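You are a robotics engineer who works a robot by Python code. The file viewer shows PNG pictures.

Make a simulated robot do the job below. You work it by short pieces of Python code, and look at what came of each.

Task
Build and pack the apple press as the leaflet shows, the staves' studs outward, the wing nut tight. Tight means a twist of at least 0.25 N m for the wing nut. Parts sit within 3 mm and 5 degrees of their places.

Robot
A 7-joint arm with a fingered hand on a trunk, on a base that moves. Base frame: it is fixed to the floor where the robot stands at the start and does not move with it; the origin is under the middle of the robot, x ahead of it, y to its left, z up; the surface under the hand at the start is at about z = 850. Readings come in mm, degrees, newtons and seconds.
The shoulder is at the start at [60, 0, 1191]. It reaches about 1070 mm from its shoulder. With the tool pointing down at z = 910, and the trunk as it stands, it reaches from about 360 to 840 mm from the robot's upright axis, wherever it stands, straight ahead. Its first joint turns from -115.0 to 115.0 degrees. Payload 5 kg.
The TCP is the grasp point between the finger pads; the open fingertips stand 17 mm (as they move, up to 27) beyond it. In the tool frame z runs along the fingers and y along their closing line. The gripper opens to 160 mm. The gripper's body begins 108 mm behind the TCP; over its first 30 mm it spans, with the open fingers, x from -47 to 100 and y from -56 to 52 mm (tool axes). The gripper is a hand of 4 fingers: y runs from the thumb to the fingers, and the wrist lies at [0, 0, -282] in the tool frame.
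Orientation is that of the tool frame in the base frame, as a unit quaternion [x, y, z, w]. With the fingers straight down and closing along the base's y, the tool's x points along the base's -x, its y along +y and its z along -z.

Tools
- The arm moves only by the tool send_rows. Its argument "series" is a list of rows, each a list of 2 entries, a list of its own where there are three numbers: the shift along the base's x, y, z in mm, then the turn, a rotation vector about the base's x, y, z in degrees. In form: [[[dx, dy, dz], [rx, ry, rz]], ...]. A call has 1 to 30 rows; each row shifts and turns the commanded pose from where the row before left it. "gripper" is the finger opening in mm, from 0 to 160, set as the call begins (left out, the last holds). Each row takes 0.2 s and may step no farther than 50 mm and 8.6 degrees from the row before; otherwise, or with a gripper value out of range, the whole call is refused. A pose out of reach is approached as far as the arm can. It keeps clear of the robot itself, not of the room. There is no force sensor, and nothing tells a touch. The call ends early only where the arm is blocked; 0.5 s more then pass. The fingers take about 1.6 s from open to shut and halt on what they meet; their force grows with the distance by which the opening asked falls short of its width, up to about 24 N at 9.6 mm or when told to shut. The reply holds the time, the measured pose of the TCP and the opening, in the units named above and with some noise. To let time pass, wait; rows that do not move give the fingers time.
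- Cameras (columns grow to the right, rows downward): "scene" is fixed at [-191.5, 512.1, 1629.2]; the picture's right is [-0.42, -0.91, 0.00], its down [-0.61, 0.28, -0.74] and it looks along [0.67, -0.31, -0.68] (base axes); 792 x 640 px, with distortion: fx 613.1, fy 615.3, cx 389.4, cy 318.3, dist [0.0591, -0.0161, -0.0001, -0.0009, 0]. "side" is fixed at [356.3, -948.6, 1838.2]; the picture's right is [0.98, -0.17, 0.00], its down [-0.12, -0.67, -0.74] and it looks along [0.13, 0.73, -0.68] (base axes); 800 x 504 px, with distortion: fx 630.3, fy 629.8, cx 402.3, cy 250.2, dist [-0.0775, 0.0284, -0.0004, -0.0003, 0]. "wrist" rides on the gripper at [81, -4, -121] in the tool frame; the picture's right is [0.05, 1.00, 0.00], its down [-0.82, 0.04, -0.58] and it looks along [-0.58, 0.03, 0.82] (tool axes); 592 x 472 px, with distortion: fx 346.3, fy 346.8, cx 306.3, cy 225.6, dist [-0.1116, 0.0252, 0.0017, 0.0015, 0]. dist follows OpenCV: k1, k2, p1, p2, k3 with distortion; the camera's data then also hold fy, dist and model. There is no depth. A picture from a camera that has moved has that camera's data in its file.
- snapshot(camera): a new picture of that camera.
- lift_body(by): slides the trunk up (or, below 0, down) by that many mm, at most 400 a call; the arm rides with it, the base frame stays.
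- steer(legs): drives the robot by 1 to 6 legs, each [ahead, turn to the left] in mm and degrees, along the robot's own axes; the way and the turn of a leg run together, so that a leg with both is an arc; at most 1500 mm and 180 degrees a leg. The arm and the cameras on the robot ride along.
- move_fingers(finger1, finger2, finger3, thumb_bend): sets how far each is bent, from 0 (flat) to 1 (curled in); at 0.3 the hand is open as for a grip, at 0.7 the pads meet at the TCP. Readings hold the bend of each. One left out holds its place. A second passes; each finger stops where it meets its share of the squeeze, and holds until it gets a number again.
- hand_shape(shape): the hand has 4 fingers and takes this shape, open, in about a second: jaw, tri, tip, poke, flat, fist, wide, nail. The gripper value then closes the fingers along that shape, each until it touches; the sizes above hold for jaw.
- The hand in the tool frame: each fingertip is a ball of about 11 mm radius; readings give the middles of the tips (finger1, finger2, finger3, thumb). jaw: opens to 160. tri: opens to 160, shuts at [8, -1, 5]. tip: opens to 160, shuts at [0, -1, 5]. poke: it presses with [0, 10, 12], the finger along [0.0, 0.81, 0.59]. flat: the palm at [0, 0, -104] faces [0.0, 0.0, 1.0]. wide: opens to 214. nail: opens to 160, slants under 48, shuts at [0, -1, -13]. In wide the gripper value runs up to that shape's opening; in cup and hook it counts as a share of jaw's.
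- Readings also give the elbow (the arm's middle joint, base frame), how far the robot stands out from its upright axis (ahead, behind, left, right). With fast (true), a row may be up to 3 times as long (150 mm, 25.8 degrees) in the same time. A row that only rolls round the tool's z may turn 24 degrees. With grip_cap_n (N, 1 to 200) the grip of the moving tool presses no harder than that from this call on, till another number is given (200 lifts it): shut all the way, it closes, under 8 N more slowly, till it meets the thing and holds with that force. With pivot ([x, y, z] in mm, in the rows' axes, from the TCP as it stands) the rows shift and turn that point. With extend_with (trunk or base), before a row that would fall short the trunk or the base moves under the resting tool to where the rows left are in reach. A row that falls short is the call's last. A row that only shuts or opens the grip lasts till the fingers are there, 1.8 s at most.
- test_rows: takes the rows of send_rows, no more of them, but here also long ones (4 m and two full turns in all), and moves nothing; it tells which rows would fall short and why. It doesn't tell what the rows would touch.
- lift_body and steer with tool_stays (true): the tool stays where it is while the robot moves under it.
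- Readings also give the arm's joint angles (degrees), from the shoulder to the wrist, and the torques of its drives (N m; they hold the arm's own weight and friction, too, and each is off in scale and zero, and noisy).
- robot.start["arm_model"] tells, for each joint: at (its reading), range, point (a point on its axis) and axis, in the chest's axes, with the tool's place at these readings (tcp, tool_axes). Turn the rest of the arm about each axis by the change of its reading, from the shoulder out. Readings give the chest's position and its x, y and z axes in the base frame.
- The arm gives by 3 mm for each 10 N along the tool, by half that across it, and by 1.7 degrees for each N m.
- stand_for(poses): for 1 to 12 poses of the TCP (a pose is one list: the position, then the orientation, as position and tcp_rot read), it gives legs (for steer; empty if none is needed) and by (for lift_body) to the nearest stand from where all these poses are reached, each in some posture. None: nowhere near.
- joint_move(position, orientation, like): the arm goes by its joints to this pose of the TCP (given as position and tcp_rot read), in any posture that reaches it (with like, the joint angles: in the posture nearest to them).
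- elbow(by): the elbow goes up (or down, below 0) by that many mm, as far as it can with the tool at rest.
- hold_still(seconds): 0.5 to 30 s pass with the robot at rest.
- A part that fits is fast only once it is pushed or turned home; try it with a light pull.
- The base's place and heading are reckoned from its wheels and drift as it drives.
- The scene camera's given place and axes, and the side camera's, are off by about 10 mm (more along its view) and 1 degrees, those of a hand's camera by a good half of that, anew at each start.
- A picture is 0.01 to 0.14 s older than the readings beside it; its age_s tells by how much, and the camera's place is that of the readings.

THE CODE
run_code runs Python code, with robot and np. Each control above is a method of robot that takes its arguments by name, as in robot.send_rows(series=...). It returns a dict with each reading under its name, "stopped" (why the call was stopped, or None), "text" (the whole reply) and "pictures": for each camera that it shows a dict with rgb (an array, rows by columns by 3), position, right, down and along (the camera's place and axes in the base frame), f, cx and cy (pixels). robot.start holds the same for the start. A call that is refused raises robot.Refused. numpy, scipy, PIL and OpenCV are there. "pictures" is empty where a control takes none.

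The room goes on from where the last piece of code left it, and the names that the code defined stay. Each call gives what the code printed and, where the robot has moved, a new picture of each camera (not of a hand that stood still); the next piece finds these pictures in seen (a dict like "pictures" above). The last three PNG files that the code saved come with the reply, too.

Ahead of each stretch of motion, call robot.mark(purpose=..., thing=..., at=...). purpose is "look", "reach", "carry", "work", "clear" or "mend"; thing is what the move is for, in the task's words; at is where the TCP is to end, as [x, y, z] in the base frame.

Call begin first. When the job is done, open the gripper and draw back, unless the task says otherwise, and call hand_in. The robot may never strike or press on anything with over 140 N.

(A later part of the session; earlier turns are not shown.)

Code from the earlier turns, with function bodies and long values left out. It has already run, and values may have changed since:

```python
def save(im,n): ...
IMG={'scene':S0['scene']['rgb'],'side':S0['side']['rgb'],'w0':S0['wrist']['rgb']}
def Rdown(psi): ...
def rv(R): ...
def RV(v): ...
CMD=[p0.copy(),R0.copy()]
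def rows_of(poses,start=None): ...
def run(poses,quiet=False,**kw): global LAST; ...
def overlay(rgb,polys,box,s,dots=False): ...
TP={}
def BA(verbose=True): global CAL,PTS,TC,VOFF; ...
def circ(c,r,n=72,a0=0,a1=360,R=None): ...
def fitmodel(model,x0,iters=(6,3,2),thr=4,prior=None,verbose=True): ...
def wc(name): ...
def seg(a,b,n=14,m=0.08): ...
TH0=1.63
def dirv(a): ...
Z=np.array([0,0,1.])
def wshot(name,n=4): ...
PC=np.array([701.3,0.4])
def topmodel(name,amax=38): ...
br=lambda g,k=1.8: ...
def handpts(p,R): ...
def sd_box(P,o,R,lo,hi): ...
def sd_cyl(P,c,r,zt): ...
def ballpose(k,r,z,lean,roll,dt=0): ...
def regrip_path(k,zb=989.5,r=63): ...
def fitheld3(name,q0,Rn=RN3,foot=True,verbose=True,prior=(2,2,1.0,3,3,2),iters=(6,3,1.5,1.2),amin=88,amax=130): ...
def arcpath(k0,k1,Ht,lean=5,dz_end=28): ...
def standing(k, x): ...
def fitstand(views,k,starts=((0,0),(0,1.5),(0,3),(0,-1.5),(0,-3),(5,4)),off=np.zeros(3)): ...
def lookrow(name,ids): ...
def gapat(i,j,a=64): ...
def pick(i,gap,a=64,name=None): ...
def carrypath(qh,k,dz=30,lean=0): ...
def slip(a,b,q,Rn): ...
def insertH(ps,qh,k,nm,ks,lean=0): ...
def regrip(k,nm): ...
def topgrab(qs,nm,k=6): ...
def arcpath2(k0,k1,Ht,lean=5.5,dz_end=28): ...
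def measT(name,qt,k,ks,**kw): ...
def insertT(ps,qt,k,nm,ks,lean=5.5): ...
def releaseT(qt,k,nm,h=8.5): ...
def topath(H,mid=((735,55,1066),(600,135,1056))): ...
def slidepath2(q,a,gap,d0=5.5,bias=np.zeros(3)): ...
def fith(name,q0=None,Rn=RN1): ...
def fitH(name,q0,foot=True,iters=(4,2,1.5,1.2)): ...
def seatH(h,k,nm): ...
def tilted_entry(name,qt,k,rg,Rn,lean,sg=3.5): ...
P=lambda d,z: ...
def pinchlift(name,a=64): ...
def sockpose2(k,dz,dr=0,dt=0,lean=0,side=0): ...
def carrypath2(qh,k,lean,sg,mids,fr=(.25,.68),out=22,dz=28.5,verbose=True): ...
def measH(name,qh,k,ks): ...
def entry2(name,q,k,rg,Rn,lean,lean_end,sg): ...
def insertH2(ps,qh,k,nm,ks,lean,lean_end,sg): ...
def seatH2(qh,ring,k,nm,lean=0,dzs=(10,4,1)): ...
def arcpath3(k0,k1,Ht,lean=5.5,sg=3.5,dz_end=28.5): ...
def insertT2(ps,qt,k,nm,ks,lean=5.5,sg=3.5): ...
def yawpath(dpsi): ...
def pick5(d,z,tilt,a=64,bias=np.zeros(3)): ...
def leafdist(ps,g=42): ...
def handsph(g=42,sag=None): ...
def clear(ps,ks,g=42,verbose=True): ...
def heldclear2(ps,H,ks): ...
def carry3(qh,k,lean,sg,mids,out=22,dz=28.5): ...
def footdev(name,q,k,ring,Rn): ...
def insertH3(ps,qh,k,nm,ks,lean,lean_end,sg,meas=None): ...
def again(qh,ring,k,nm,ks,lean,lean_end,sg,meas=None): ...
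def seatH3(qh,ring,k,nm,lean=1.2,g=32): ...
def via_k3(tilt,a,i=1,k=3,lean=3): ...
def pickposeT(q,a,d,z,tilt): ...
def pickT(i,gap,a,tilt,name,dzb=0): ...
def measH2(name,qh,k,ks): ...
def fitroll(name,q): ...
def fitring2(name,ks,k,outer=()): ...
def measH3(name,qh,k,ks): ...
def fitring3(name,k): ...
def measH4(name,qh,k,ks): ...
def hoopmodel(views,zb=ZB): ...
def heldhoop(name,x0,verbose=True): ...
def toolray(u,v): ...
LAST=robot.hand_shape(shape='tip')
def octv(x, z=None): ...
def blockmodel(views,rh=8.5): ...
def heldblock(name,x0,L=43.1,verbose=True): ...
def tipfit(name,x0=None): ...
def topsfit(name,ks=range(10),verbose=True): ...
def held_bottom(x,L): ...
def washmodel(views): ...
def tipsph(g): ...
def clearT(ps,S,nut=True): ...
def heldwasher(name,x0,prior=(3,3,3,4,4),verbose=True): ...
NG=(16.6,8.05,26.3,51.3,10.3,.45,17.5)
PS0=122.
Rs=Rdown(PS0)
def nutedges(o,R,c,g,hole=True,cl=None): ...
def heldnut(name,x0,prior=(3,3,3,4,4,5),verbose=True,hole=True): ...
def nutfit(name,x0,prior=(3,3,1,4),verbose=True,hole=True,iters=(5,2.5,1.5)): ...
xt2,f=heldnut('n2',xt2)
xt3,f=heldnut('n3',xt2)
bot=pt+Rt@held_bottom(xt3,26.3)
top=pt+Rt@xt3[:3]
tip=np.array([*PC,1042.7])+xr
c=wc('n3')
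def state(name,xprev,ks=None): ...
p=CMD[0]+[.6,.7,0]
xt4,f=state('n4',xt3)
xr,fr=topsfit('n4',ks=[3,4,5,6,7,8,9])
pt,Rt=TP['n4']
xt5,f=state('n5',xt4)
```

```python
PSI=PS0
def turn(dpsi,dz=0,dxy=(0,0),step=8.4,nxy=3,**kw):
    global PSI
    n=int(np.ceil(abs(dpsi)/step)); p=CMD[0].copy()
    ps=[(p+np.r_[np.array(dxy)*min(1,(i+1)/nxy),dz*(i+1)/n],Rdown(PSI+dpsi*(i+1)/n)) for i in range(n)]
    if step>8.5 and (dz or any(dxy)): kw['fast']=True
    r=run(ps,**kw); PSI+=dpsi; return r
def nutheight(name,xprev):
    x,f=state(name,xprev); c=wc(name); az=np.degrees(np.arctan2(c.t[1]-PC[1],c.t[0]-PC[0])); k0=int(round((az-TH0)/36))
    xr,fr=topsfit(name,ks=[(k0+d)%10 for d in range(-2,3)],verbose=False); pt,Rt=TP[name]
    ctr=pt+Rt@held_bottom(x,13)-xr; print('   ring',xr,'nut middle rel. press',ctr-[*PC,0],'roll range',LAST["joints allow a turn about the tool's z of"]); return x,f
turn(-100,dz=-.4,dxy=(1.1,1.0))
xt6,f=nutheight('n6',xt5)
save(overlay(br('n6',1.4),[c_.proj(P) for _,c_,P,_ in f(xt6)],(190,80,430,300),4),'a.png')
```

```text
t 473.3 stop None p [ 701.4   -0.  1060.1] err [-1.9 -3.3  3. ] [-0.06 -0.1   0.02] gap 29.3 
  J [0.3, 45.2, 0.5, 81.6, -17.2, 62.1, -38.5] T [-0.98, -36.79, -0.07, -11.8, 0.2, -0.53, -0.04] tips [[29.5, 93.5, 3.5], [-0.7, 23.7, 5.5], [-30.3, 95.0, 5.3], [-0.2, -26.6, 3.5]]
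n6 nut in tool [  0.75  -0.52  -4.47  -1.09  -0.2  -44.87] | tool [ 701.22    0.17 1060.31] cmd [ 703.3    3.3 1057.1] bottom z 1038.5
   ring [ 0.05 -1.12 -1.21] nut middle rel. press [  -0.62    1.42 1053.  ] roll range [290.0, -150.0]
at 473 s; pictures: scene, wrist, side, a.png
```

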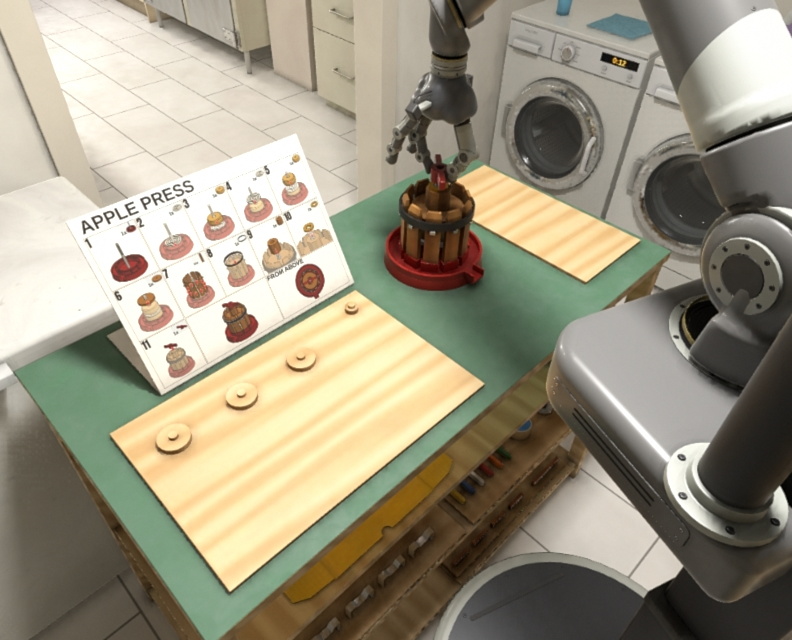

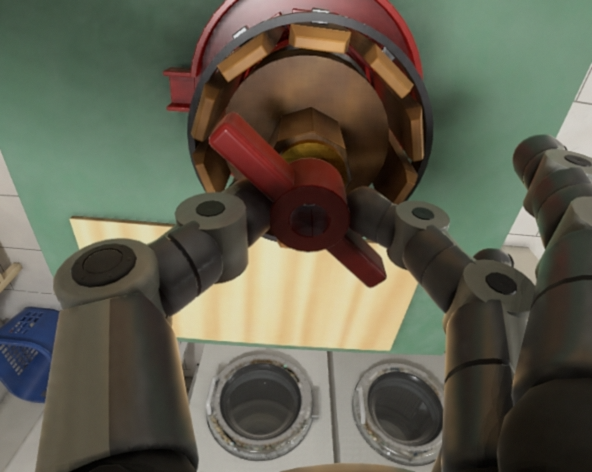

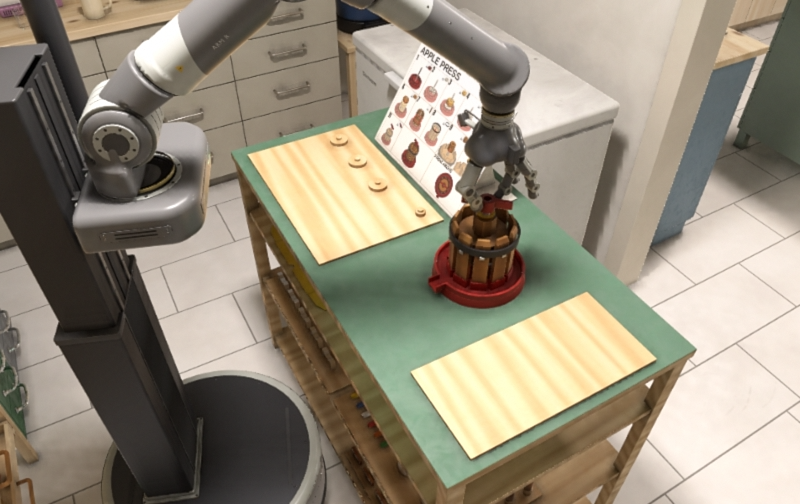

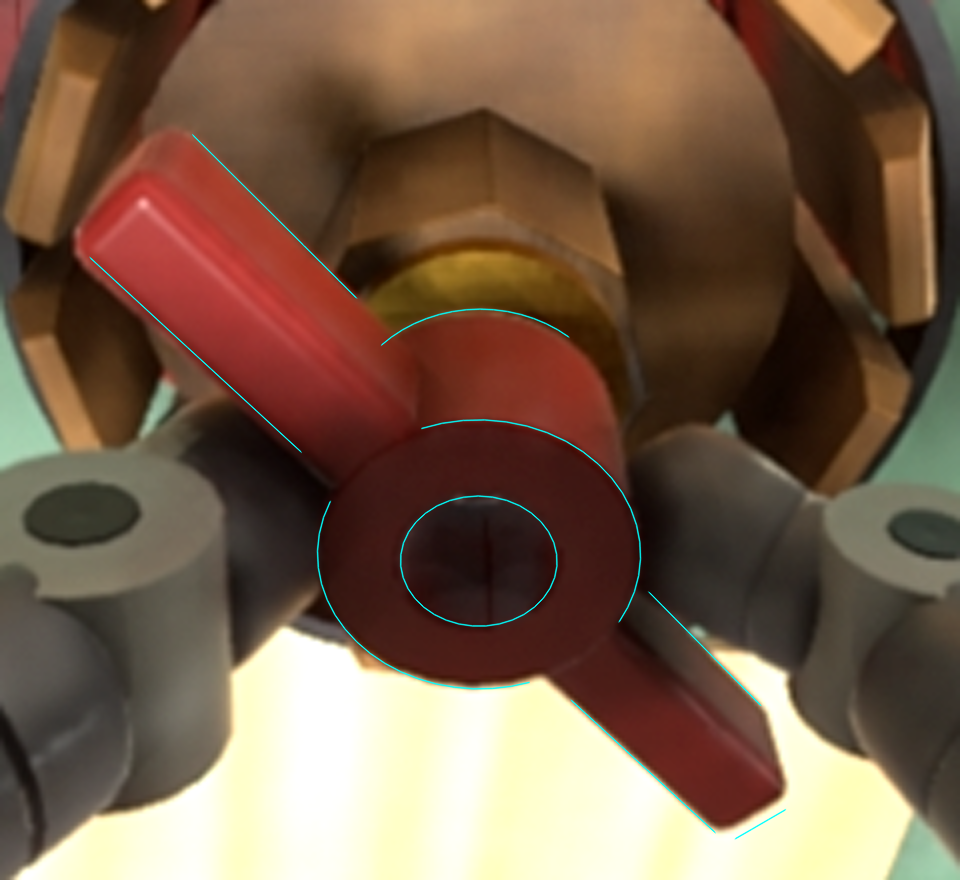

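```python
turn(-230,dz=-1.6,dxy=(-.6,-1.3),step=15)
xt7,f=nutheight('n7',xt6)
save(overlay(br('n7',1.4),[c_.proj(P) for _,c_,P,_ in f(xt7)],(190,80,430,300),4),'a.png'); print(PSI)
```

```text
t 476.8 stop None p [ 701.3    0.2 1058.5] err [-1.4 -1.8  3. ] [ 0.    0.   -0.25] gap 29.2 
  J [-33.3, 59.9, -56.2, 81.5, 29.4, 78.2, 155.7] T [-1.0, -36.13, -9.05, -8.63, 0.48, -0.24, -0.01] tips [[29.5, 93.5, 3.5], [0.7, 24.4, 5.4], [-30.3, 95.0, 5.3], [-0.2, -26.6, 3.5]]
n7 nut in tool [  1.01  -0.03  -4.56  -0.37  -0.35 -45.47] | tool [ 700.99    0.39 1058.69] cmd [ 702.7    2.  1055.5] bottom z 1037.0
   ring [0.23 0.57 0.23] nut middle rel. press [  -1.04   -1.39 1050.03] roll range [60.0, -360.0]
-208.0
at 477 s; pictures: scene, wrist, side, a.png
```

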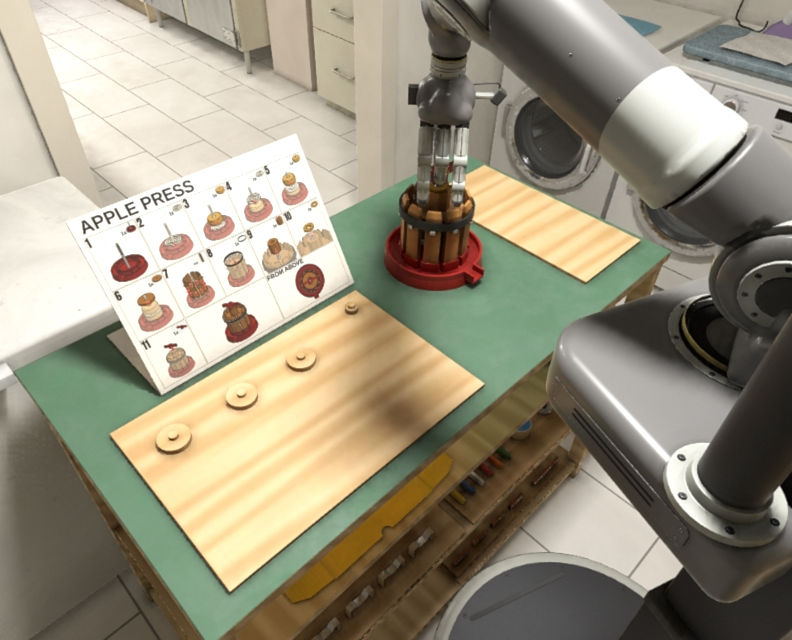

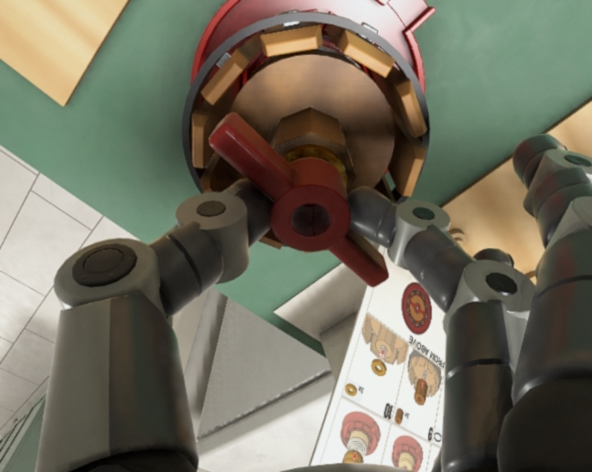

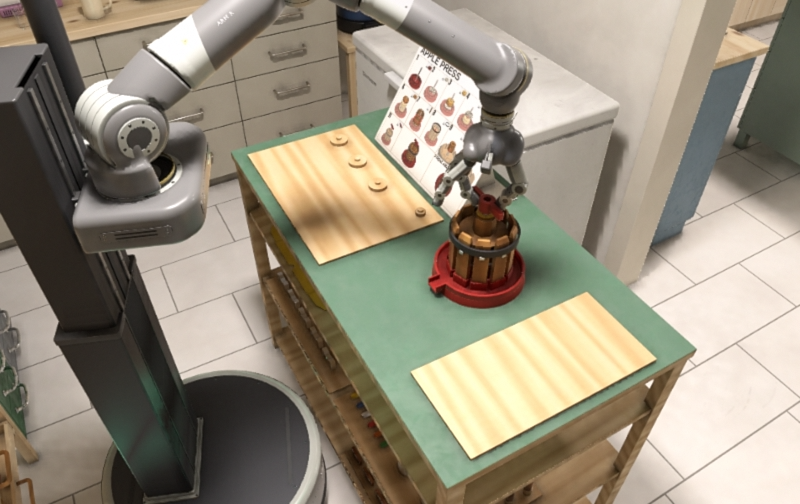

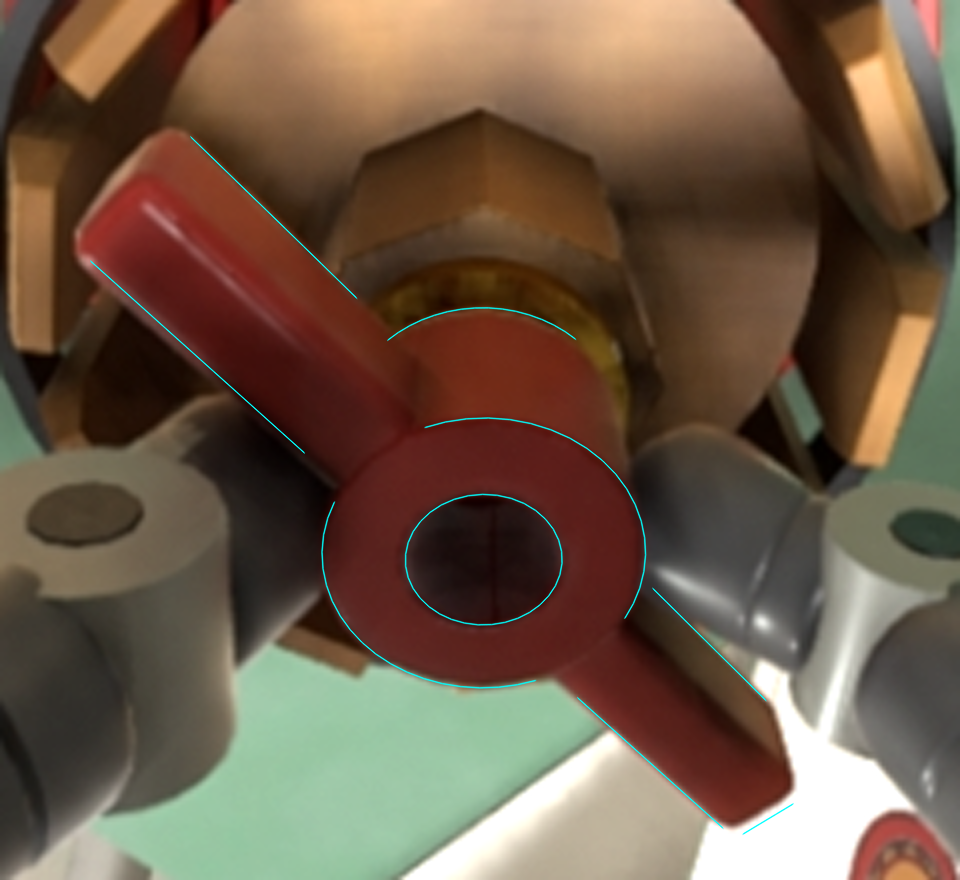

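```python
run([(CMD[0]+Z*2.5,CMD[1]),(CMD[0]+Z*5.2,CMD[1]),(CMD[0]+Z*5.2,CMD[1])]); wshot('n8'); print(TP['n8'][0])
def gapfit(name,ztop=-2.9,x0=None,gap0=9,verbose=True):
    rgb=IMG[name]; c=TC
    f=lambda x:[(rgb,c,circ([x[0],x[1],ztop],16.6,20,-20,110),'edge'),(rgb,c,circ([x[0],x[1],ztop],16.6,20,160,290),'edge'),(rgb,c,circ([x[0],x[1],ztop],8.05,36),'edge')]
    o=fitmodel(f,x0 if x0 is not None else [0,0],iters=(4,2,1.5),thr=1.5,verbose=False)
    g=lambda z,r:[(rgb,c,circ([o[0],o[1],z[0]],r,16,-15,35),'edge')]
    zb=fitmodel(lambda z:g(z,16.6),[ztop+26.3],iters=(3,1.5),thr=1.5,verbose=False)[0]
    def gw(z): return [(rgb,c,circ([o[0],o[1],z[0]],18.95,16,-15,35),'edge')]
    zw=fitmodel(gw,[zb+gap0],iters=(1.8,1.2),thr=1.5,verbose=False)[0]
    pt,Rt=TP[name]; az=np.degrees(np.arctan2(Rt[1,0],Rt[0,0]))
    print(name,'cam az %.0f'%az,'axis',o,'nut bottom %.1f washer top %.1f gap %.1f'%(pt[2]-zb,pt[2]-zw,zw-zb))
    return overlay(br(name,1.5),[c.proj(P) for _,_,P,_ in g([zb],16.6)+gw([zw])],(270,125,350,185),6)
ims=[gapfit('n3',gap0=19.5),gapfit('n4',gap0=10.5),gapfit('n6',gap0=11),gapfit('n7',gap0=8),gapfit('n8',gap0=8)]
save(np.vstack([np.hstack(ims[:3]),np.hstack(ims[3:]+[ims[0]*0])]),'a.png')
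```

```text
t 477.5 stop None p [ 700.9    0.4 1059. ] err [-1.8 -1.6 -1.7] [0.04 0.16 0.01] gap 28.7 
  J [-33.3, 59.7, -56.1, 81.6, 29.1, 78.4, 155.4] T [-0.69, -42.85, -12.46, -10.4, 0.33, 0.13, -0.11] tips [[29.5, 93.5, 3.5], [0.3, 24.0, 5.8], [-30.3, 95.0, 5.3], [-0.2, -26.6, 3.5]]
[ 700.87   -0.1  1059.03]
n3 cam az -148 axis [-0.17  0.16] nut bottom 1049.1 washer top 1030.8 gap 18.2
n4 cam az -148 axis [-0.15 -0.16] nut bottom 1037.4 washer top 1024.7 gap 12.7
n6 cam az 112 axis [-0.29 -0.3 ] nut bottom 1036.6 washer top 1024.5 gap 12.1
n7 cam az -118 axis [-0.21  0.1 ] nut bottom 1034.8 washer top 1025.0 gap 9.8
n8 cam az -118 axis [ 0.2  -0.15] nut bottom 1035.6 washer top 1026.1 gap 9.5
at 478 s; pictures: scene, wrist, side, a.png
```

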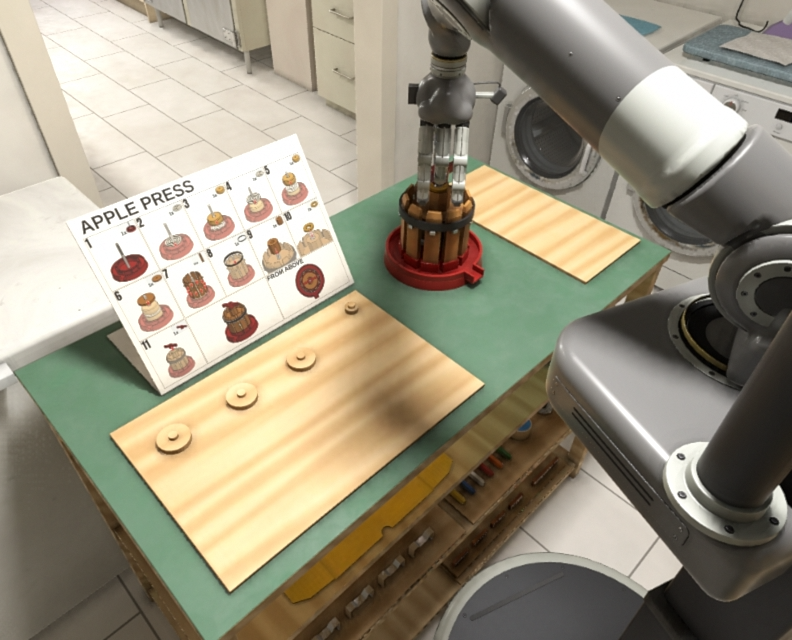

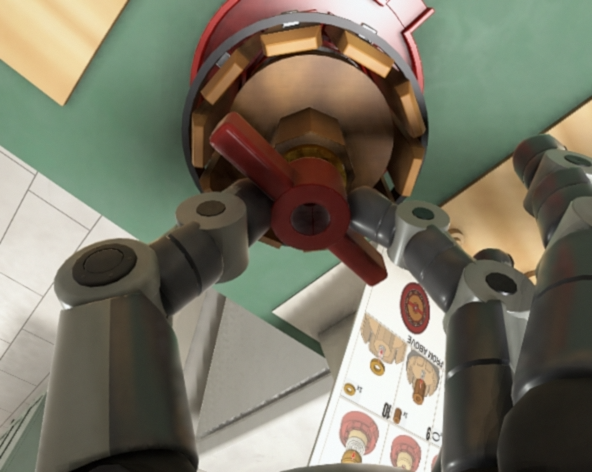

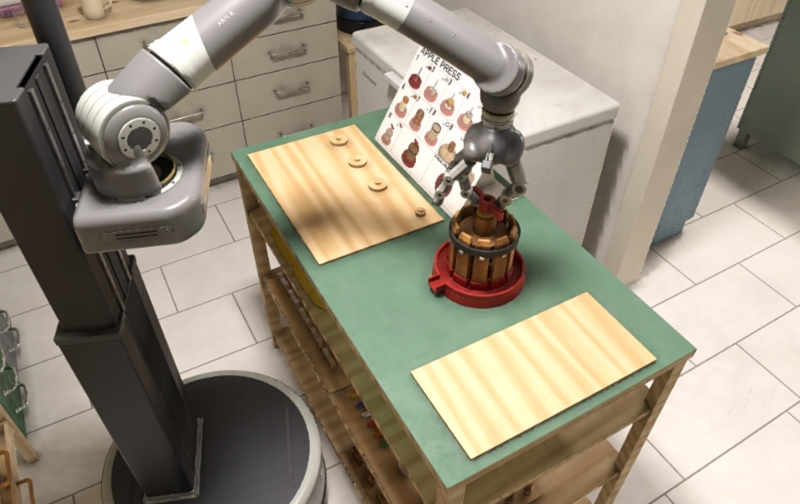

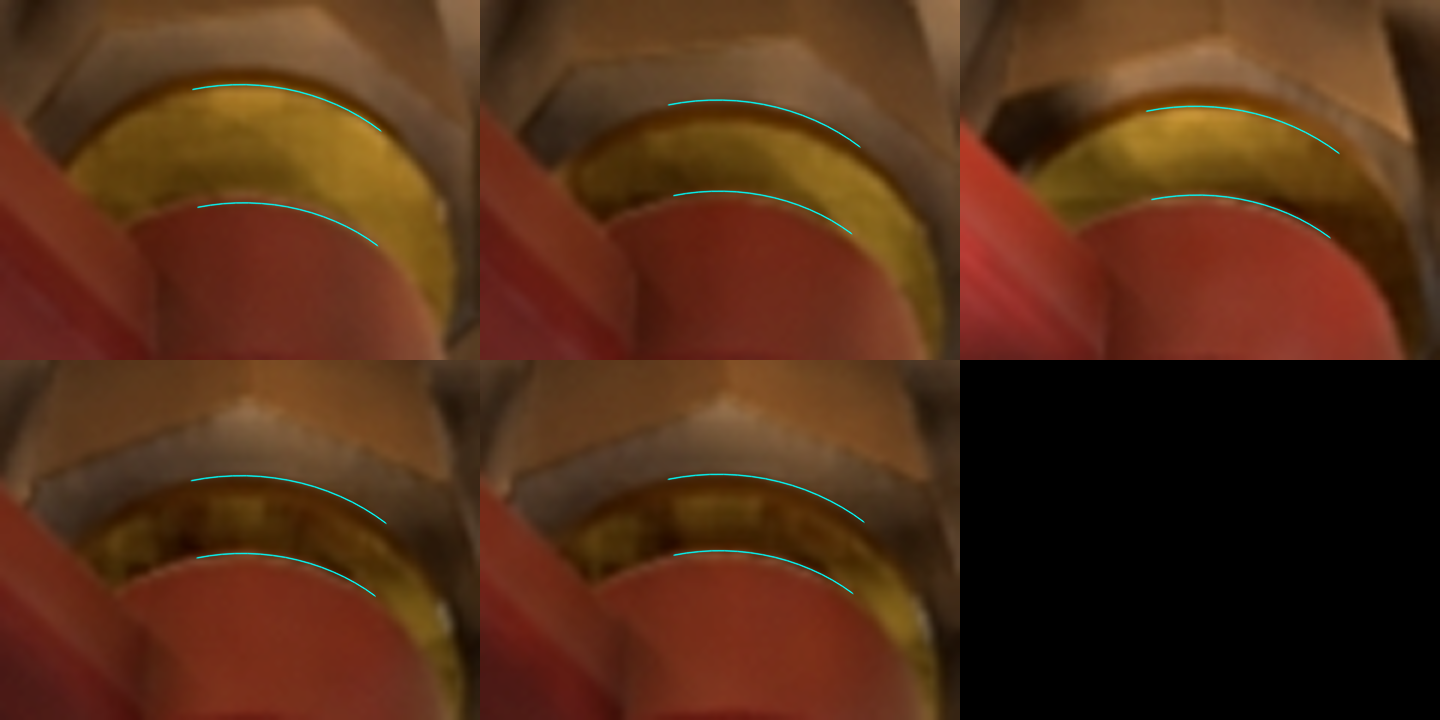

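```python
AX=np.array([702.3,1.5]); GW=112; YT=GW/2+12.5; RC=41.
def crankpose(az,psi,z,r=RC):
    R=Rdown(psi); th=np.r_[AX+r*dirv(az)[:2],z]; return th+R@[0,YT,0],R
az0=PSI+180; z0=1058.3
p0=np.r_[AX,z0]; p1,_=crankpose(az0,PSI,z0)
trans=[(p0+(p1-p0)*s,Rdown(PSI)) for s in (0,.1,.3,.55,.8,1)]
N=46; k=np.arange(N); wt=np.minimum(np.minimum((k+1)/3,(N-k)/3.),1); s=np.cumsum(wt)/wt.sum()
crank=[crankpose(az0-720*u,PSI+355*u,z0-5.4*u) for u in s]
st=np.array([[np.linalg.norm(b[0]-a[0]),np.linalg.norm(rv(b[1]@a[1].T))] for a,b in zip([trans[-1]]+crank[:-1],crank)]); print(st.max(0))
print(leafdist(crank,GW)); print(np.array([c[0] for c in crank]).max(0),np.array([c[0] for c in crank]).min(0))
sub=[trans[-1]]+crank[1::2]; print(robot.test_rows(series=rows_of(sub))['text'][:400])
# distance of all hand spheres but the thumb's from the disc the wings sweep
S=tipsph(GW); other=np.r_[0:12,24:len(S)]
print([int((sd_cyl(p+S[other,:3]@R.T,PC,53,1063)-S[other,3]).min()) for p,R in crank])
```

```text
[21.31  8.07]
[204, 224, 245, 249, 248, 245, 239, 230, 220, 208, 197, 186, 176, 167, 160, 157, 156, 160, 167, 177, 190, 203, 199, 194, 189, 184, 180, 179, 165, 128, 92, 61, 42, 41, 20, 19, 27, 37, 48, 61, 77, 97, 121, 148, 168, 178]
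[ 797.52  110.92 1058.26] [ 609.01  -56.09 1052.9 ]
every row is in reach
fingertips at the last pose, as now bent (base frame): [[585.0, 44.0, 1051.0], [660.0, 31.0, 1049.0], [616.0, 95.0, 1050.0], [702.0, 3.0, 1051.0]]
[30, 34, 47, 64, 80, 95, 101, 102, 102, 100, 91, 76, 59, 42, 31, 29, 37, 52, 69, 86, 98, 100, 101, 100, 98, 89, 74, 56, 41, 32, 32, 42, 58, 75, 91, 97, 99, 100, 98, 96, 86, 69, 52, 37, 31, 30]
at 478 s; pictures: scene, wrist, side
```

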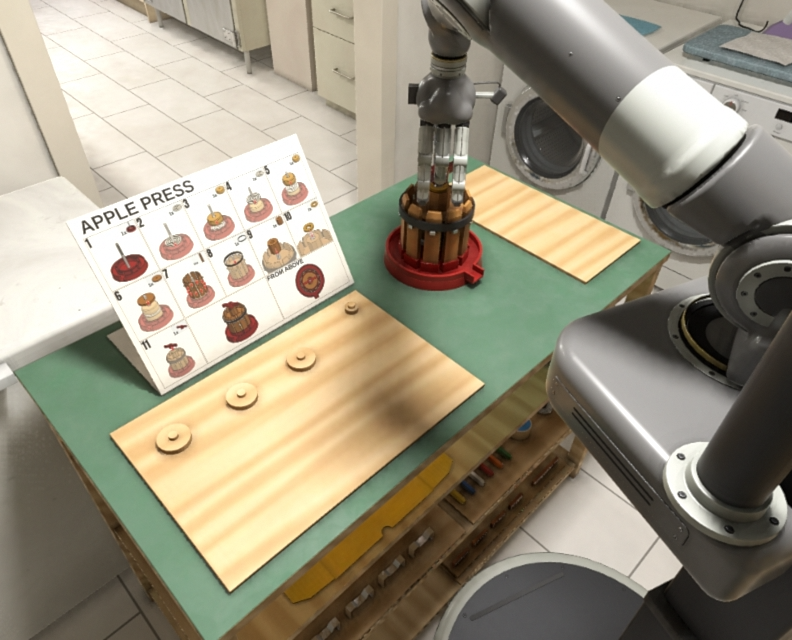

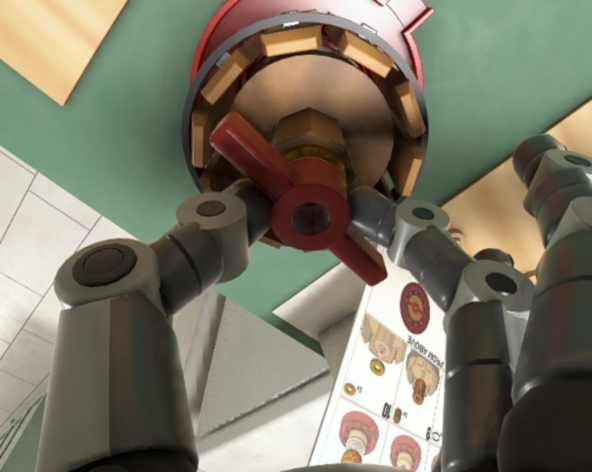

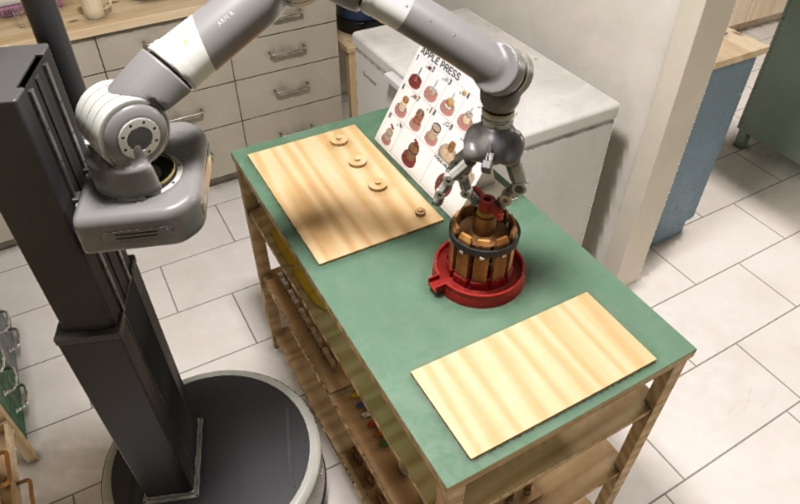

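```python
GW=104; YT=GW/2+12.5
p1,_=crankpose(az0,PSI,z0); trans=[(p0+(p1-p0)*s,Rdown(PSI)) for s in (0,.1,.3,.55,.8,1)]
N=54; k=np.arange(N); wt=np.minimum(np.minimum((k+1)/3,(N-k)/3.),1); s=np.cumsum(wt)/wt.sum()
g=lambda u:(u/.84 if u<.76 else (min(u,.92)/.84-(min(u,.92)-.76)**2/(2*.16*.84)))
crank=[crankpose(az0-720*u,PSI+355*g(u),z0-5.4*u) for u in s]; print(g(1))
st=np.array([[np.linalg.norm(b[0]-a[0]),np.linalg.norm(rv(b[1]@a[1].T))] for a,b in zip([trans[-1]]+crank[:-1],crank)]); print(st.max(0))
print(leafdist(crank,GW)); print(np.array([c[0] for c in crank]).max(0),np.array([c[0] for c in crank]).min(0))
sub=[trans[-1]]+crank[1::2]; print(robot.test_rows(series=rows_of(sub))['text'][:400])
S=tipsph(GW); print(min([int((sd_cyl(p+S[other,:3]@R.T,PC,53,1063)-S[other,3]).min()) for p,R in crank]))
```

```text
1.0
[19.02  8.13]
[202, 221, 243, 247, 247, 245, 241, 235, 228, 220, 212, 203, 195, 188, 181, 174, 168, 165, 163, 164, 168, 164, 159, 154, 152, 151, 152, 156, 163, 152, 124, 99, 80, 74, 74, 67, 76, 93, 107, 121, 134, 144, 151, 156, 158, 159, 159, 158, 158, 159, 163, 169, 174, 177]
[ 806.33   89.07 1058.27] [ 619.97  -64.36 1052.9 ]
every row is in reach
fingertips at the last pose, as now bent (base frame): [[588.0, 42.0, 1050.0], [663.0, 29.0, 1048.0], [620.0, 93.0, 1049.0], [706.0, 1.0, 1050.0]]
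21
at 478 s; pictures: scene, wrist, side
```

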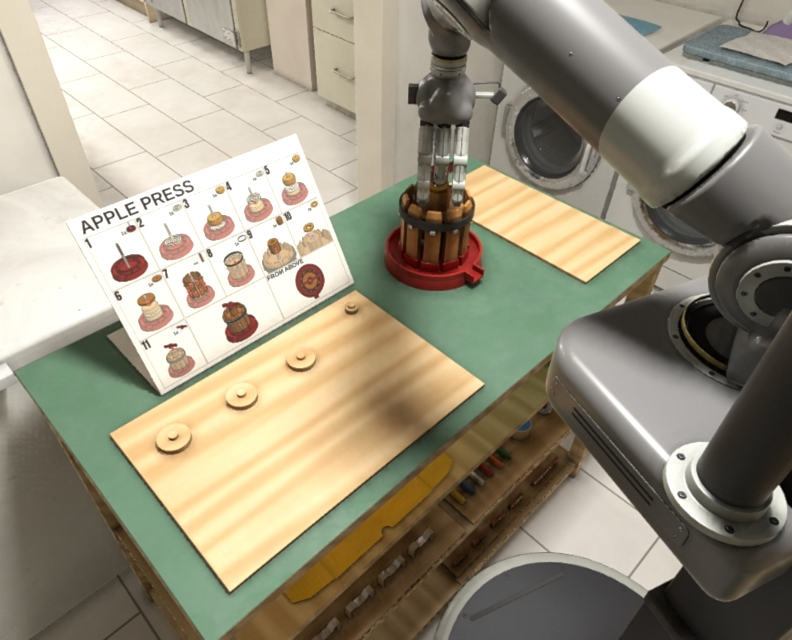

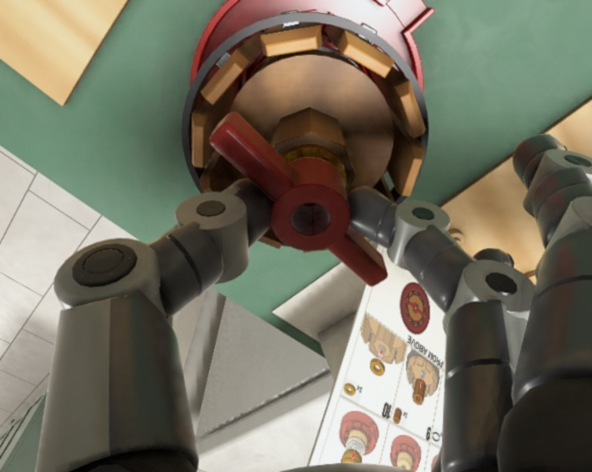

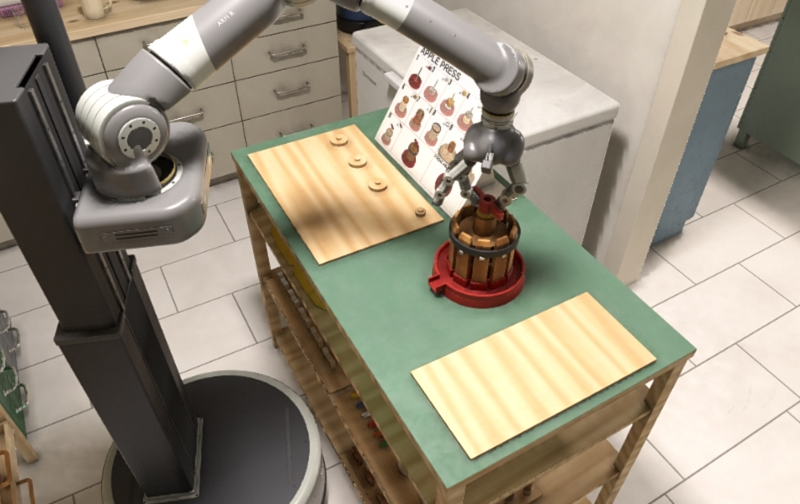

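```python
robot.mark(purpose='work',thing='wing nut',at=crank[-1][0].tolist())
r=run(trans,gripper=GW)
if abs(r['fingertips'][3][1]+YT)<3:
    run(crank[:10]); wshot('n9')
    az=az0-720*s[9]; x,f=nutfit('n9',[701,.2,1061.2,az-26],prior=(2,2,1,15),iters=(10,5,2.5,1.5)); print('thumb az',az)
    save(overlay(br('n9',1.3),[c_.proj(P) for _,c_,P,_ in f(x)],(0,0,592,472),2),'a.png')
```

```text
t 479.2 stop None p [ 679.6   11.5 1059.7] err [-1.95 -1.03  1.4 ] [-0.1  -0.06  0.1 ] gap 104.9 
  J [-36.5, 57.8, -56.8, 86.7, 30.3, 75.8, 155.4] T [-0.38, -35.94, -11.41, -8.46, -0.07, 0.16, -0.04] tips [[30.4, 124.6, -13.8], [0.3, 61.9, 7.1], [-30.3, 123.9, -14.3], [0.2, -64.6, 4.3]]
t 481.7 stop None p [ 619.9  -65.3 1058.9] err [-0.5  -2.22  1.53] [-0.15 -0.06  0.19] gap 104.9 
  J [-22.9, 42.6, -39.7, 99.6, 18.4, 58.9, 87.0] T [-0.77, -32.81, -6.82, -10.52, 0.07, 0.36, -0.01] tips [[29.7, 125.7, -16.0], [0.3, 61.9, 7.1], [-30.3, 123.9, -14.3], [0.1, -62.9, 3.0]]
fit [ 699.97   -0.94 1061.12 -176.78] n 101 med 0.12
thumb az -152.6153846153846
at 482 s; pictures: scene, wrist, side, a.png
```

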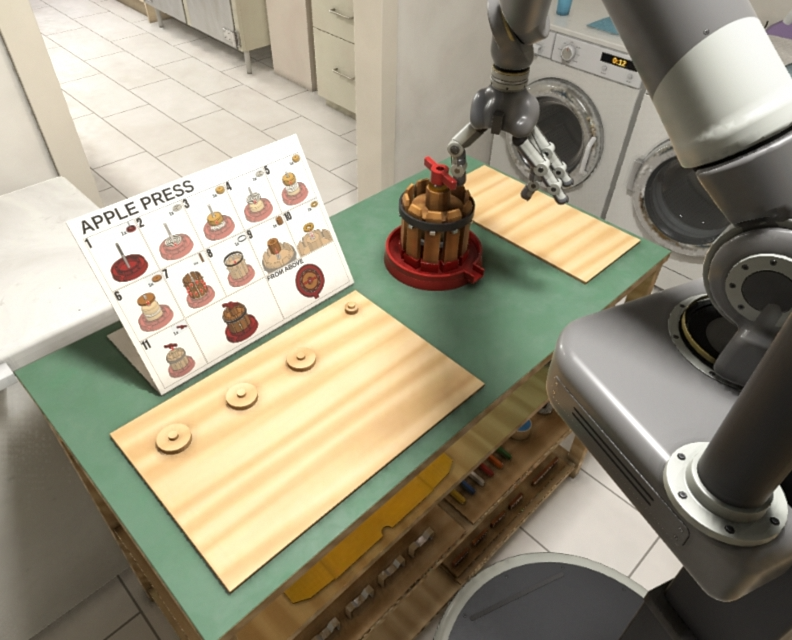

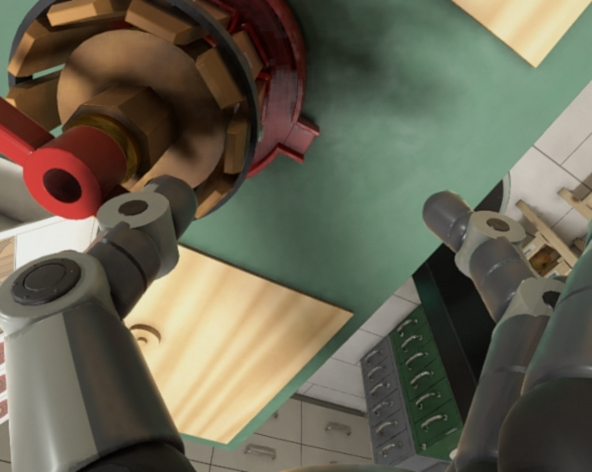

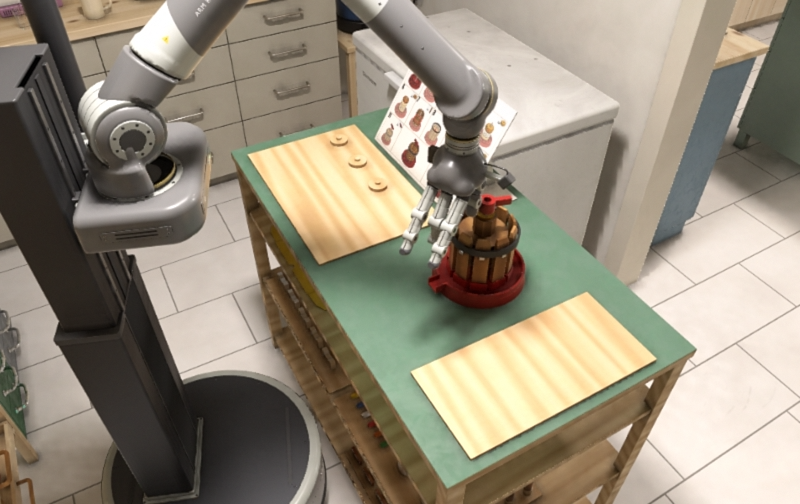

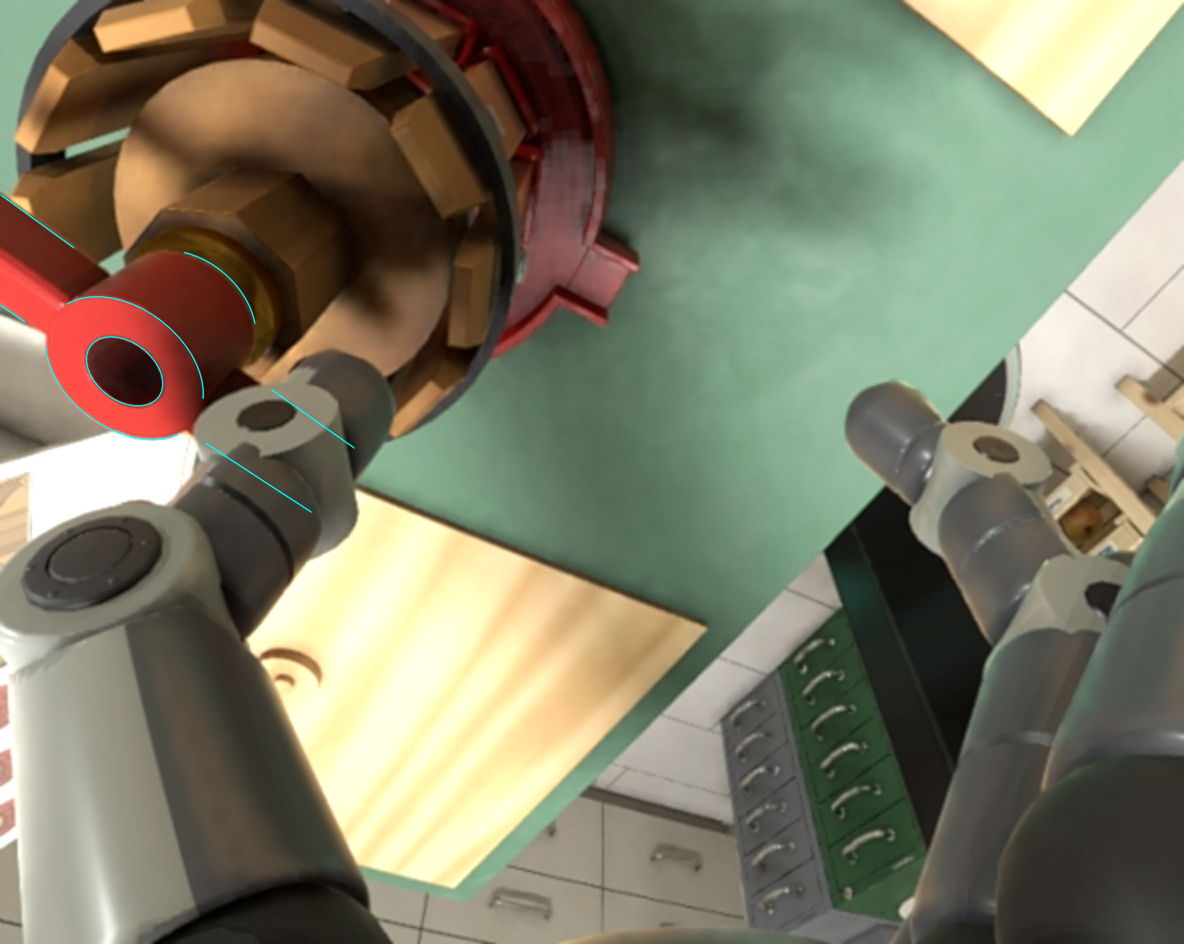

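```python
run(crank[10:36]); wshot('n10')
az=az0-720*s[35]; x,f=nutfit('n10',[701,.2,1062-2.9*(720*s[35]-20)/360,az-25],prior=(2,2,1.5,15),iters=(10,5,2.5,1.5)); print('thumb az',az)
c=wc('n10'); k0=int(round((np.degrees(np.arctan2(c.t[1]-PC[1],c.t[0]-PC[0]))-TH0)/36))
save(overlay(br('n10',1.3),[c_.proj(P) for _,c_,P,_ in f(x)],(0,0,592,472),2),'a.png')
```

```text
t 487.4 stop None p [ 679.8   43.  1056.2] err [-1.2  -2.35  1.53] [-0.21  0.14  0.33] gap 105.8 
  J [2.7, 43.4, 9.9, 86.4, -24.9, 59.7, -82.5] T [-0.97, -38.25, 1.31, -11.23, 0.31, -0.03, -0.06] tips [[29.7, 125.7, -16.0], [0.3, 61.9, 7.1], [-30.3, 123.9, -14.3], [-0.1, -66.0, 5.5]]
fit [ 701.58   -0.09 1056.68 -533.14] n 122 med 0.25
thumb az -512.6153846153846
at 487 s; pictures: scene, wrist, side, a.png
```

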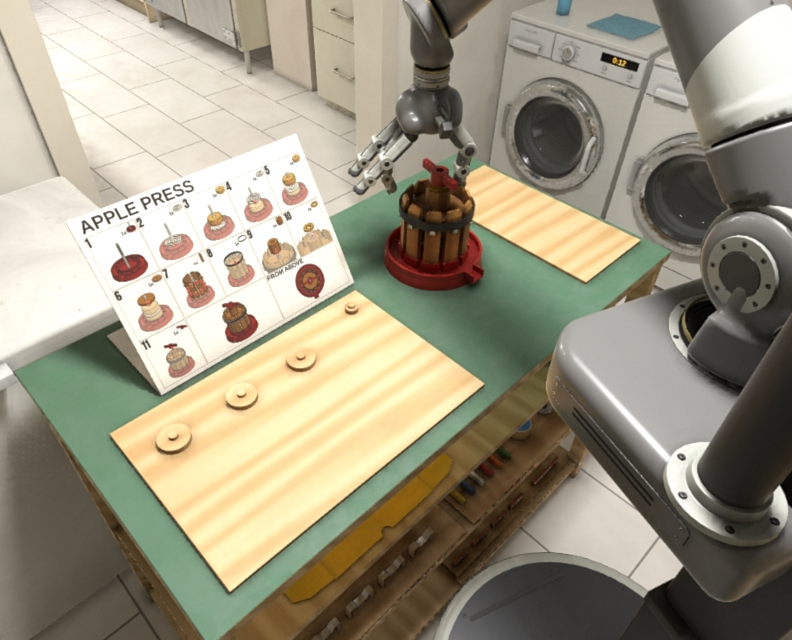

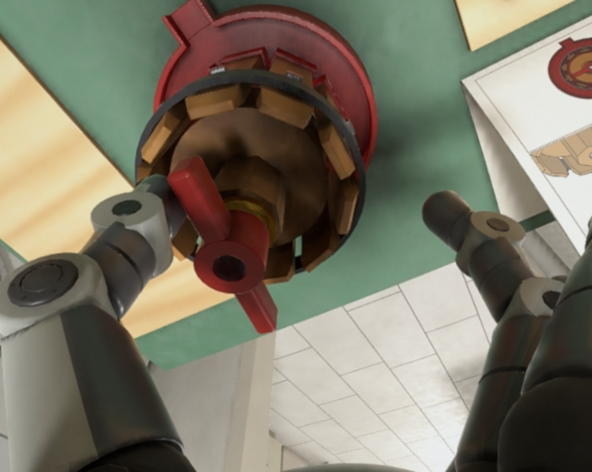

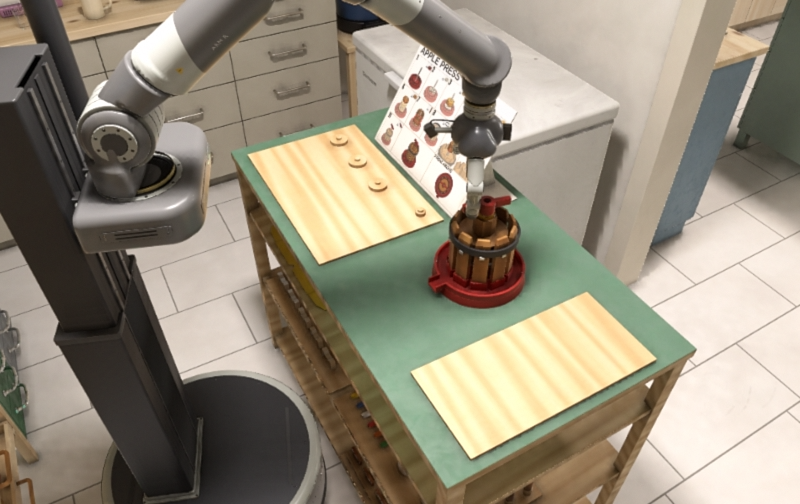

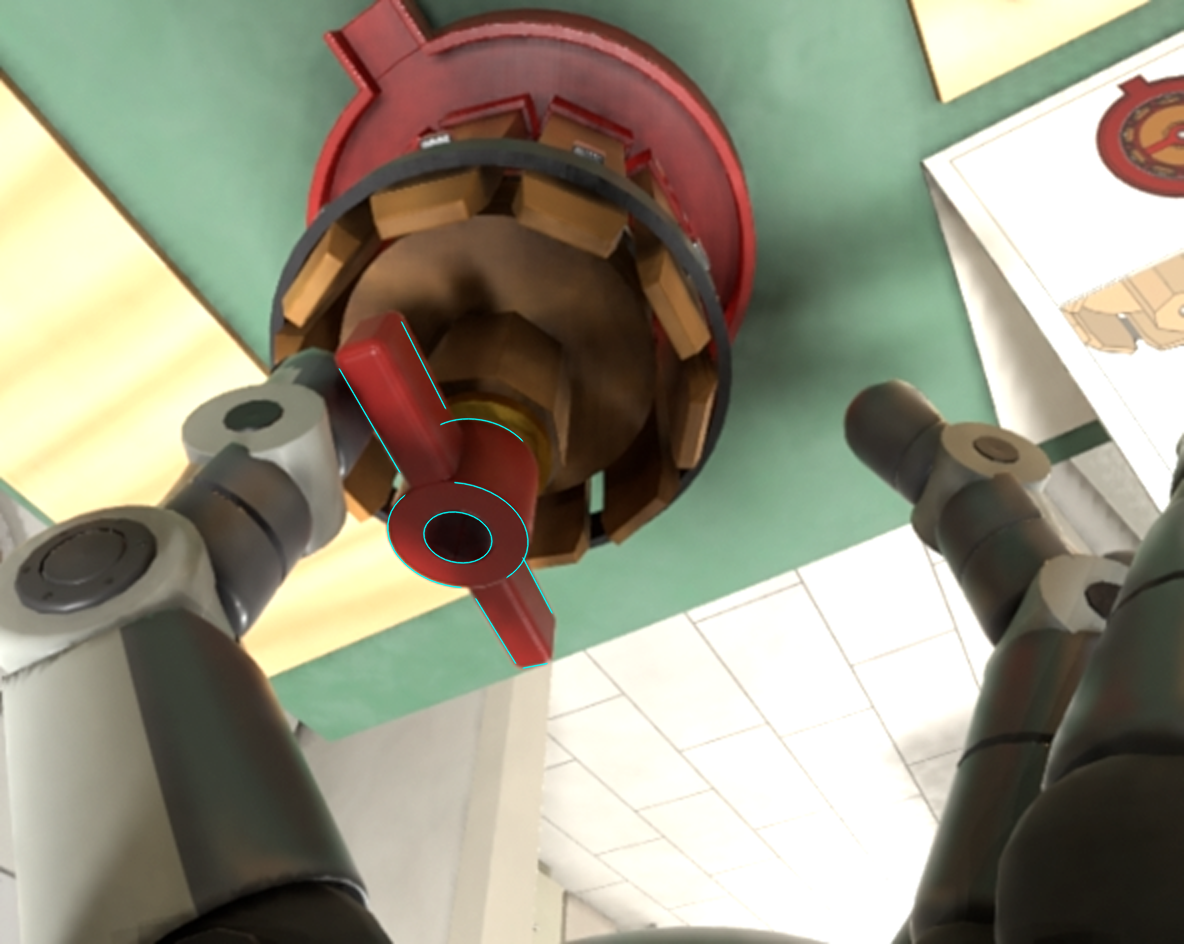

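```python
def nutz(name,yaw,z0,hole=True):
    c=wc(name); rgb=IMG[name]
    az=np.degrees(np.arctan2(c.t[1]-PC[1],c.t[0]-PC[0])); k0=int(round((az-TH0)/36))
    xr,fr=topsfit(name,ks=[(k0+d)%10 for d in range(-2,3)],verbose=False)
    x,f=nutfit(name,[701,.2,z0,yaw],prior=(2,2,2,6),verbose=False)
    ray=x[:3]-c.t; ax=np.array([700.9,0.1])+xr[:2]; h=ray[:2]/np.linalg.norm(ray[:2]); sc=((ax-c.t[:2])@h)/(ray[:2]@h); zt=c.t[2]+sc*ray[2]-xr[2]
    print(name,'cam az %.0f'%az,'ring',xr,'free fit',x[:3]-xr,'yaw %.1f'%x[3],'top z on axis %.2f'%zt); return zt,x
for n,yw,z in [('n5',257,1064.3),('n6',157,1063.3),('n7',-73,1061.7),('n8',-73,1061.9),('n9',-177,1061),('n10',-533,1057.5)]: nutz(n,yw,z)
```

```text
n5 cam az -144 ring [ 0.14  0.7  -1.48] free fit [ 700.42   -0.36 1066.01] yaw 256.2 top z on axis 1065.05
n6 cam az 117 ring [ 0.05 -1.12 -1.21] free fit [ 700.66    1.51 1065.49] yaw 156.3 top z on axis 1063.49
n7 cam az -114 ring [0.23 0.57 0.23] free fit [ 700.38   -0.87 1062.73] yaw -73.0 top z on axis 1061.11
n8 cam az -113 ring [ 0.35  0.13 -0.35] free fit [ 700.36   -1.13 1063.38] yaw -72.5 top z on axis 1061.39
n9 cam az -100 ring [-0.89 -0.16 -0.28] free fit [ 700.86   -0.75 1061.37] yaw -176.8 top z on axis 1060.52
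n10 cam az 152 ring [ 0.31 -0.11 -1.13] free fit [ 701.27    0.03 1057.82] yaw -533.1 top z on axis 1058.20
at 487 s; pictures: none, as the robot has not moved
```

```python
run(crank[36:]); PSI=PSI+355; wshot('n11')
zt,x=nutz('n11',-769,1056.2)
pa=CMD[0].copy(); pb=np.r_[AX,1052.2]
robot.mark(purpose='work',thing='wing nut',at=pb.tolist())
PSI2=150.
run([(pa+(pb-pa)*u,Rdown(PSI+(PSI2-PSI)*u)) for u in (.3,.65,.9,1,1)],gripper=22,grip_cap_n=14); PSI=PSI2
wshot('n12'); xt12,f=heldnut('n12',[0,0,-3,0,0,-48],prior=(2,2,2,2,2,8))
save(overlay(br('n12',1.3),[c_.proj(P) for _,c_,P,_ in f(xt12)],(190,80,430,300),4),'a.png')
```

```text
t 491.3 stop None p [ 683.7   15.1 1052.8] err [-0.71 -2.28 -0.1 ] [ 0.05 -0.1  -0.03] gap 105.3 
  J [15.2, 45.9, 24.5, 86.1, -38.5, 61.7, -147.5] T [-0.08, -37.35, 3.58, -10.72, -0.05, 0.33, -0.06] tips [[29.7, 125.7, -16.0], [0.3, 61.9, 7.1], [-30.3, 123.9, -14.3], [0.7, -64.6, 3.5]]
n11 cam az -135 ring [-0.2   0.81 -1.98] free fit [ 700.07   -1.1  1058.46] yaw -772.5 top z on axis 1056.28
t 492.8 stop None p [ 701.1   -0.9 1054. ] err [-1.2 -2.4  1.8] [ 0.1   0.06 -0.16] gap 34.1 
  J [16.0, 48.3, 24.6, 81.7, -39.7, 64.3, -153.2] T [-0.38, -40.26, 4.19, -12.05, -0.07, -0.19, 0.03] tips [[29.7, 125.7, -16.0], [-0.7, 27.1, 6.9], [-30.3, 123.9, -14.3], [0.8, -33.2, 3.7]]
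fit [  0.28   0.04  -4.22   0.08  -0.68 -47.17] n 104 med 0.19
at 493 s; pictures: scene, wrist, side, a.png
```

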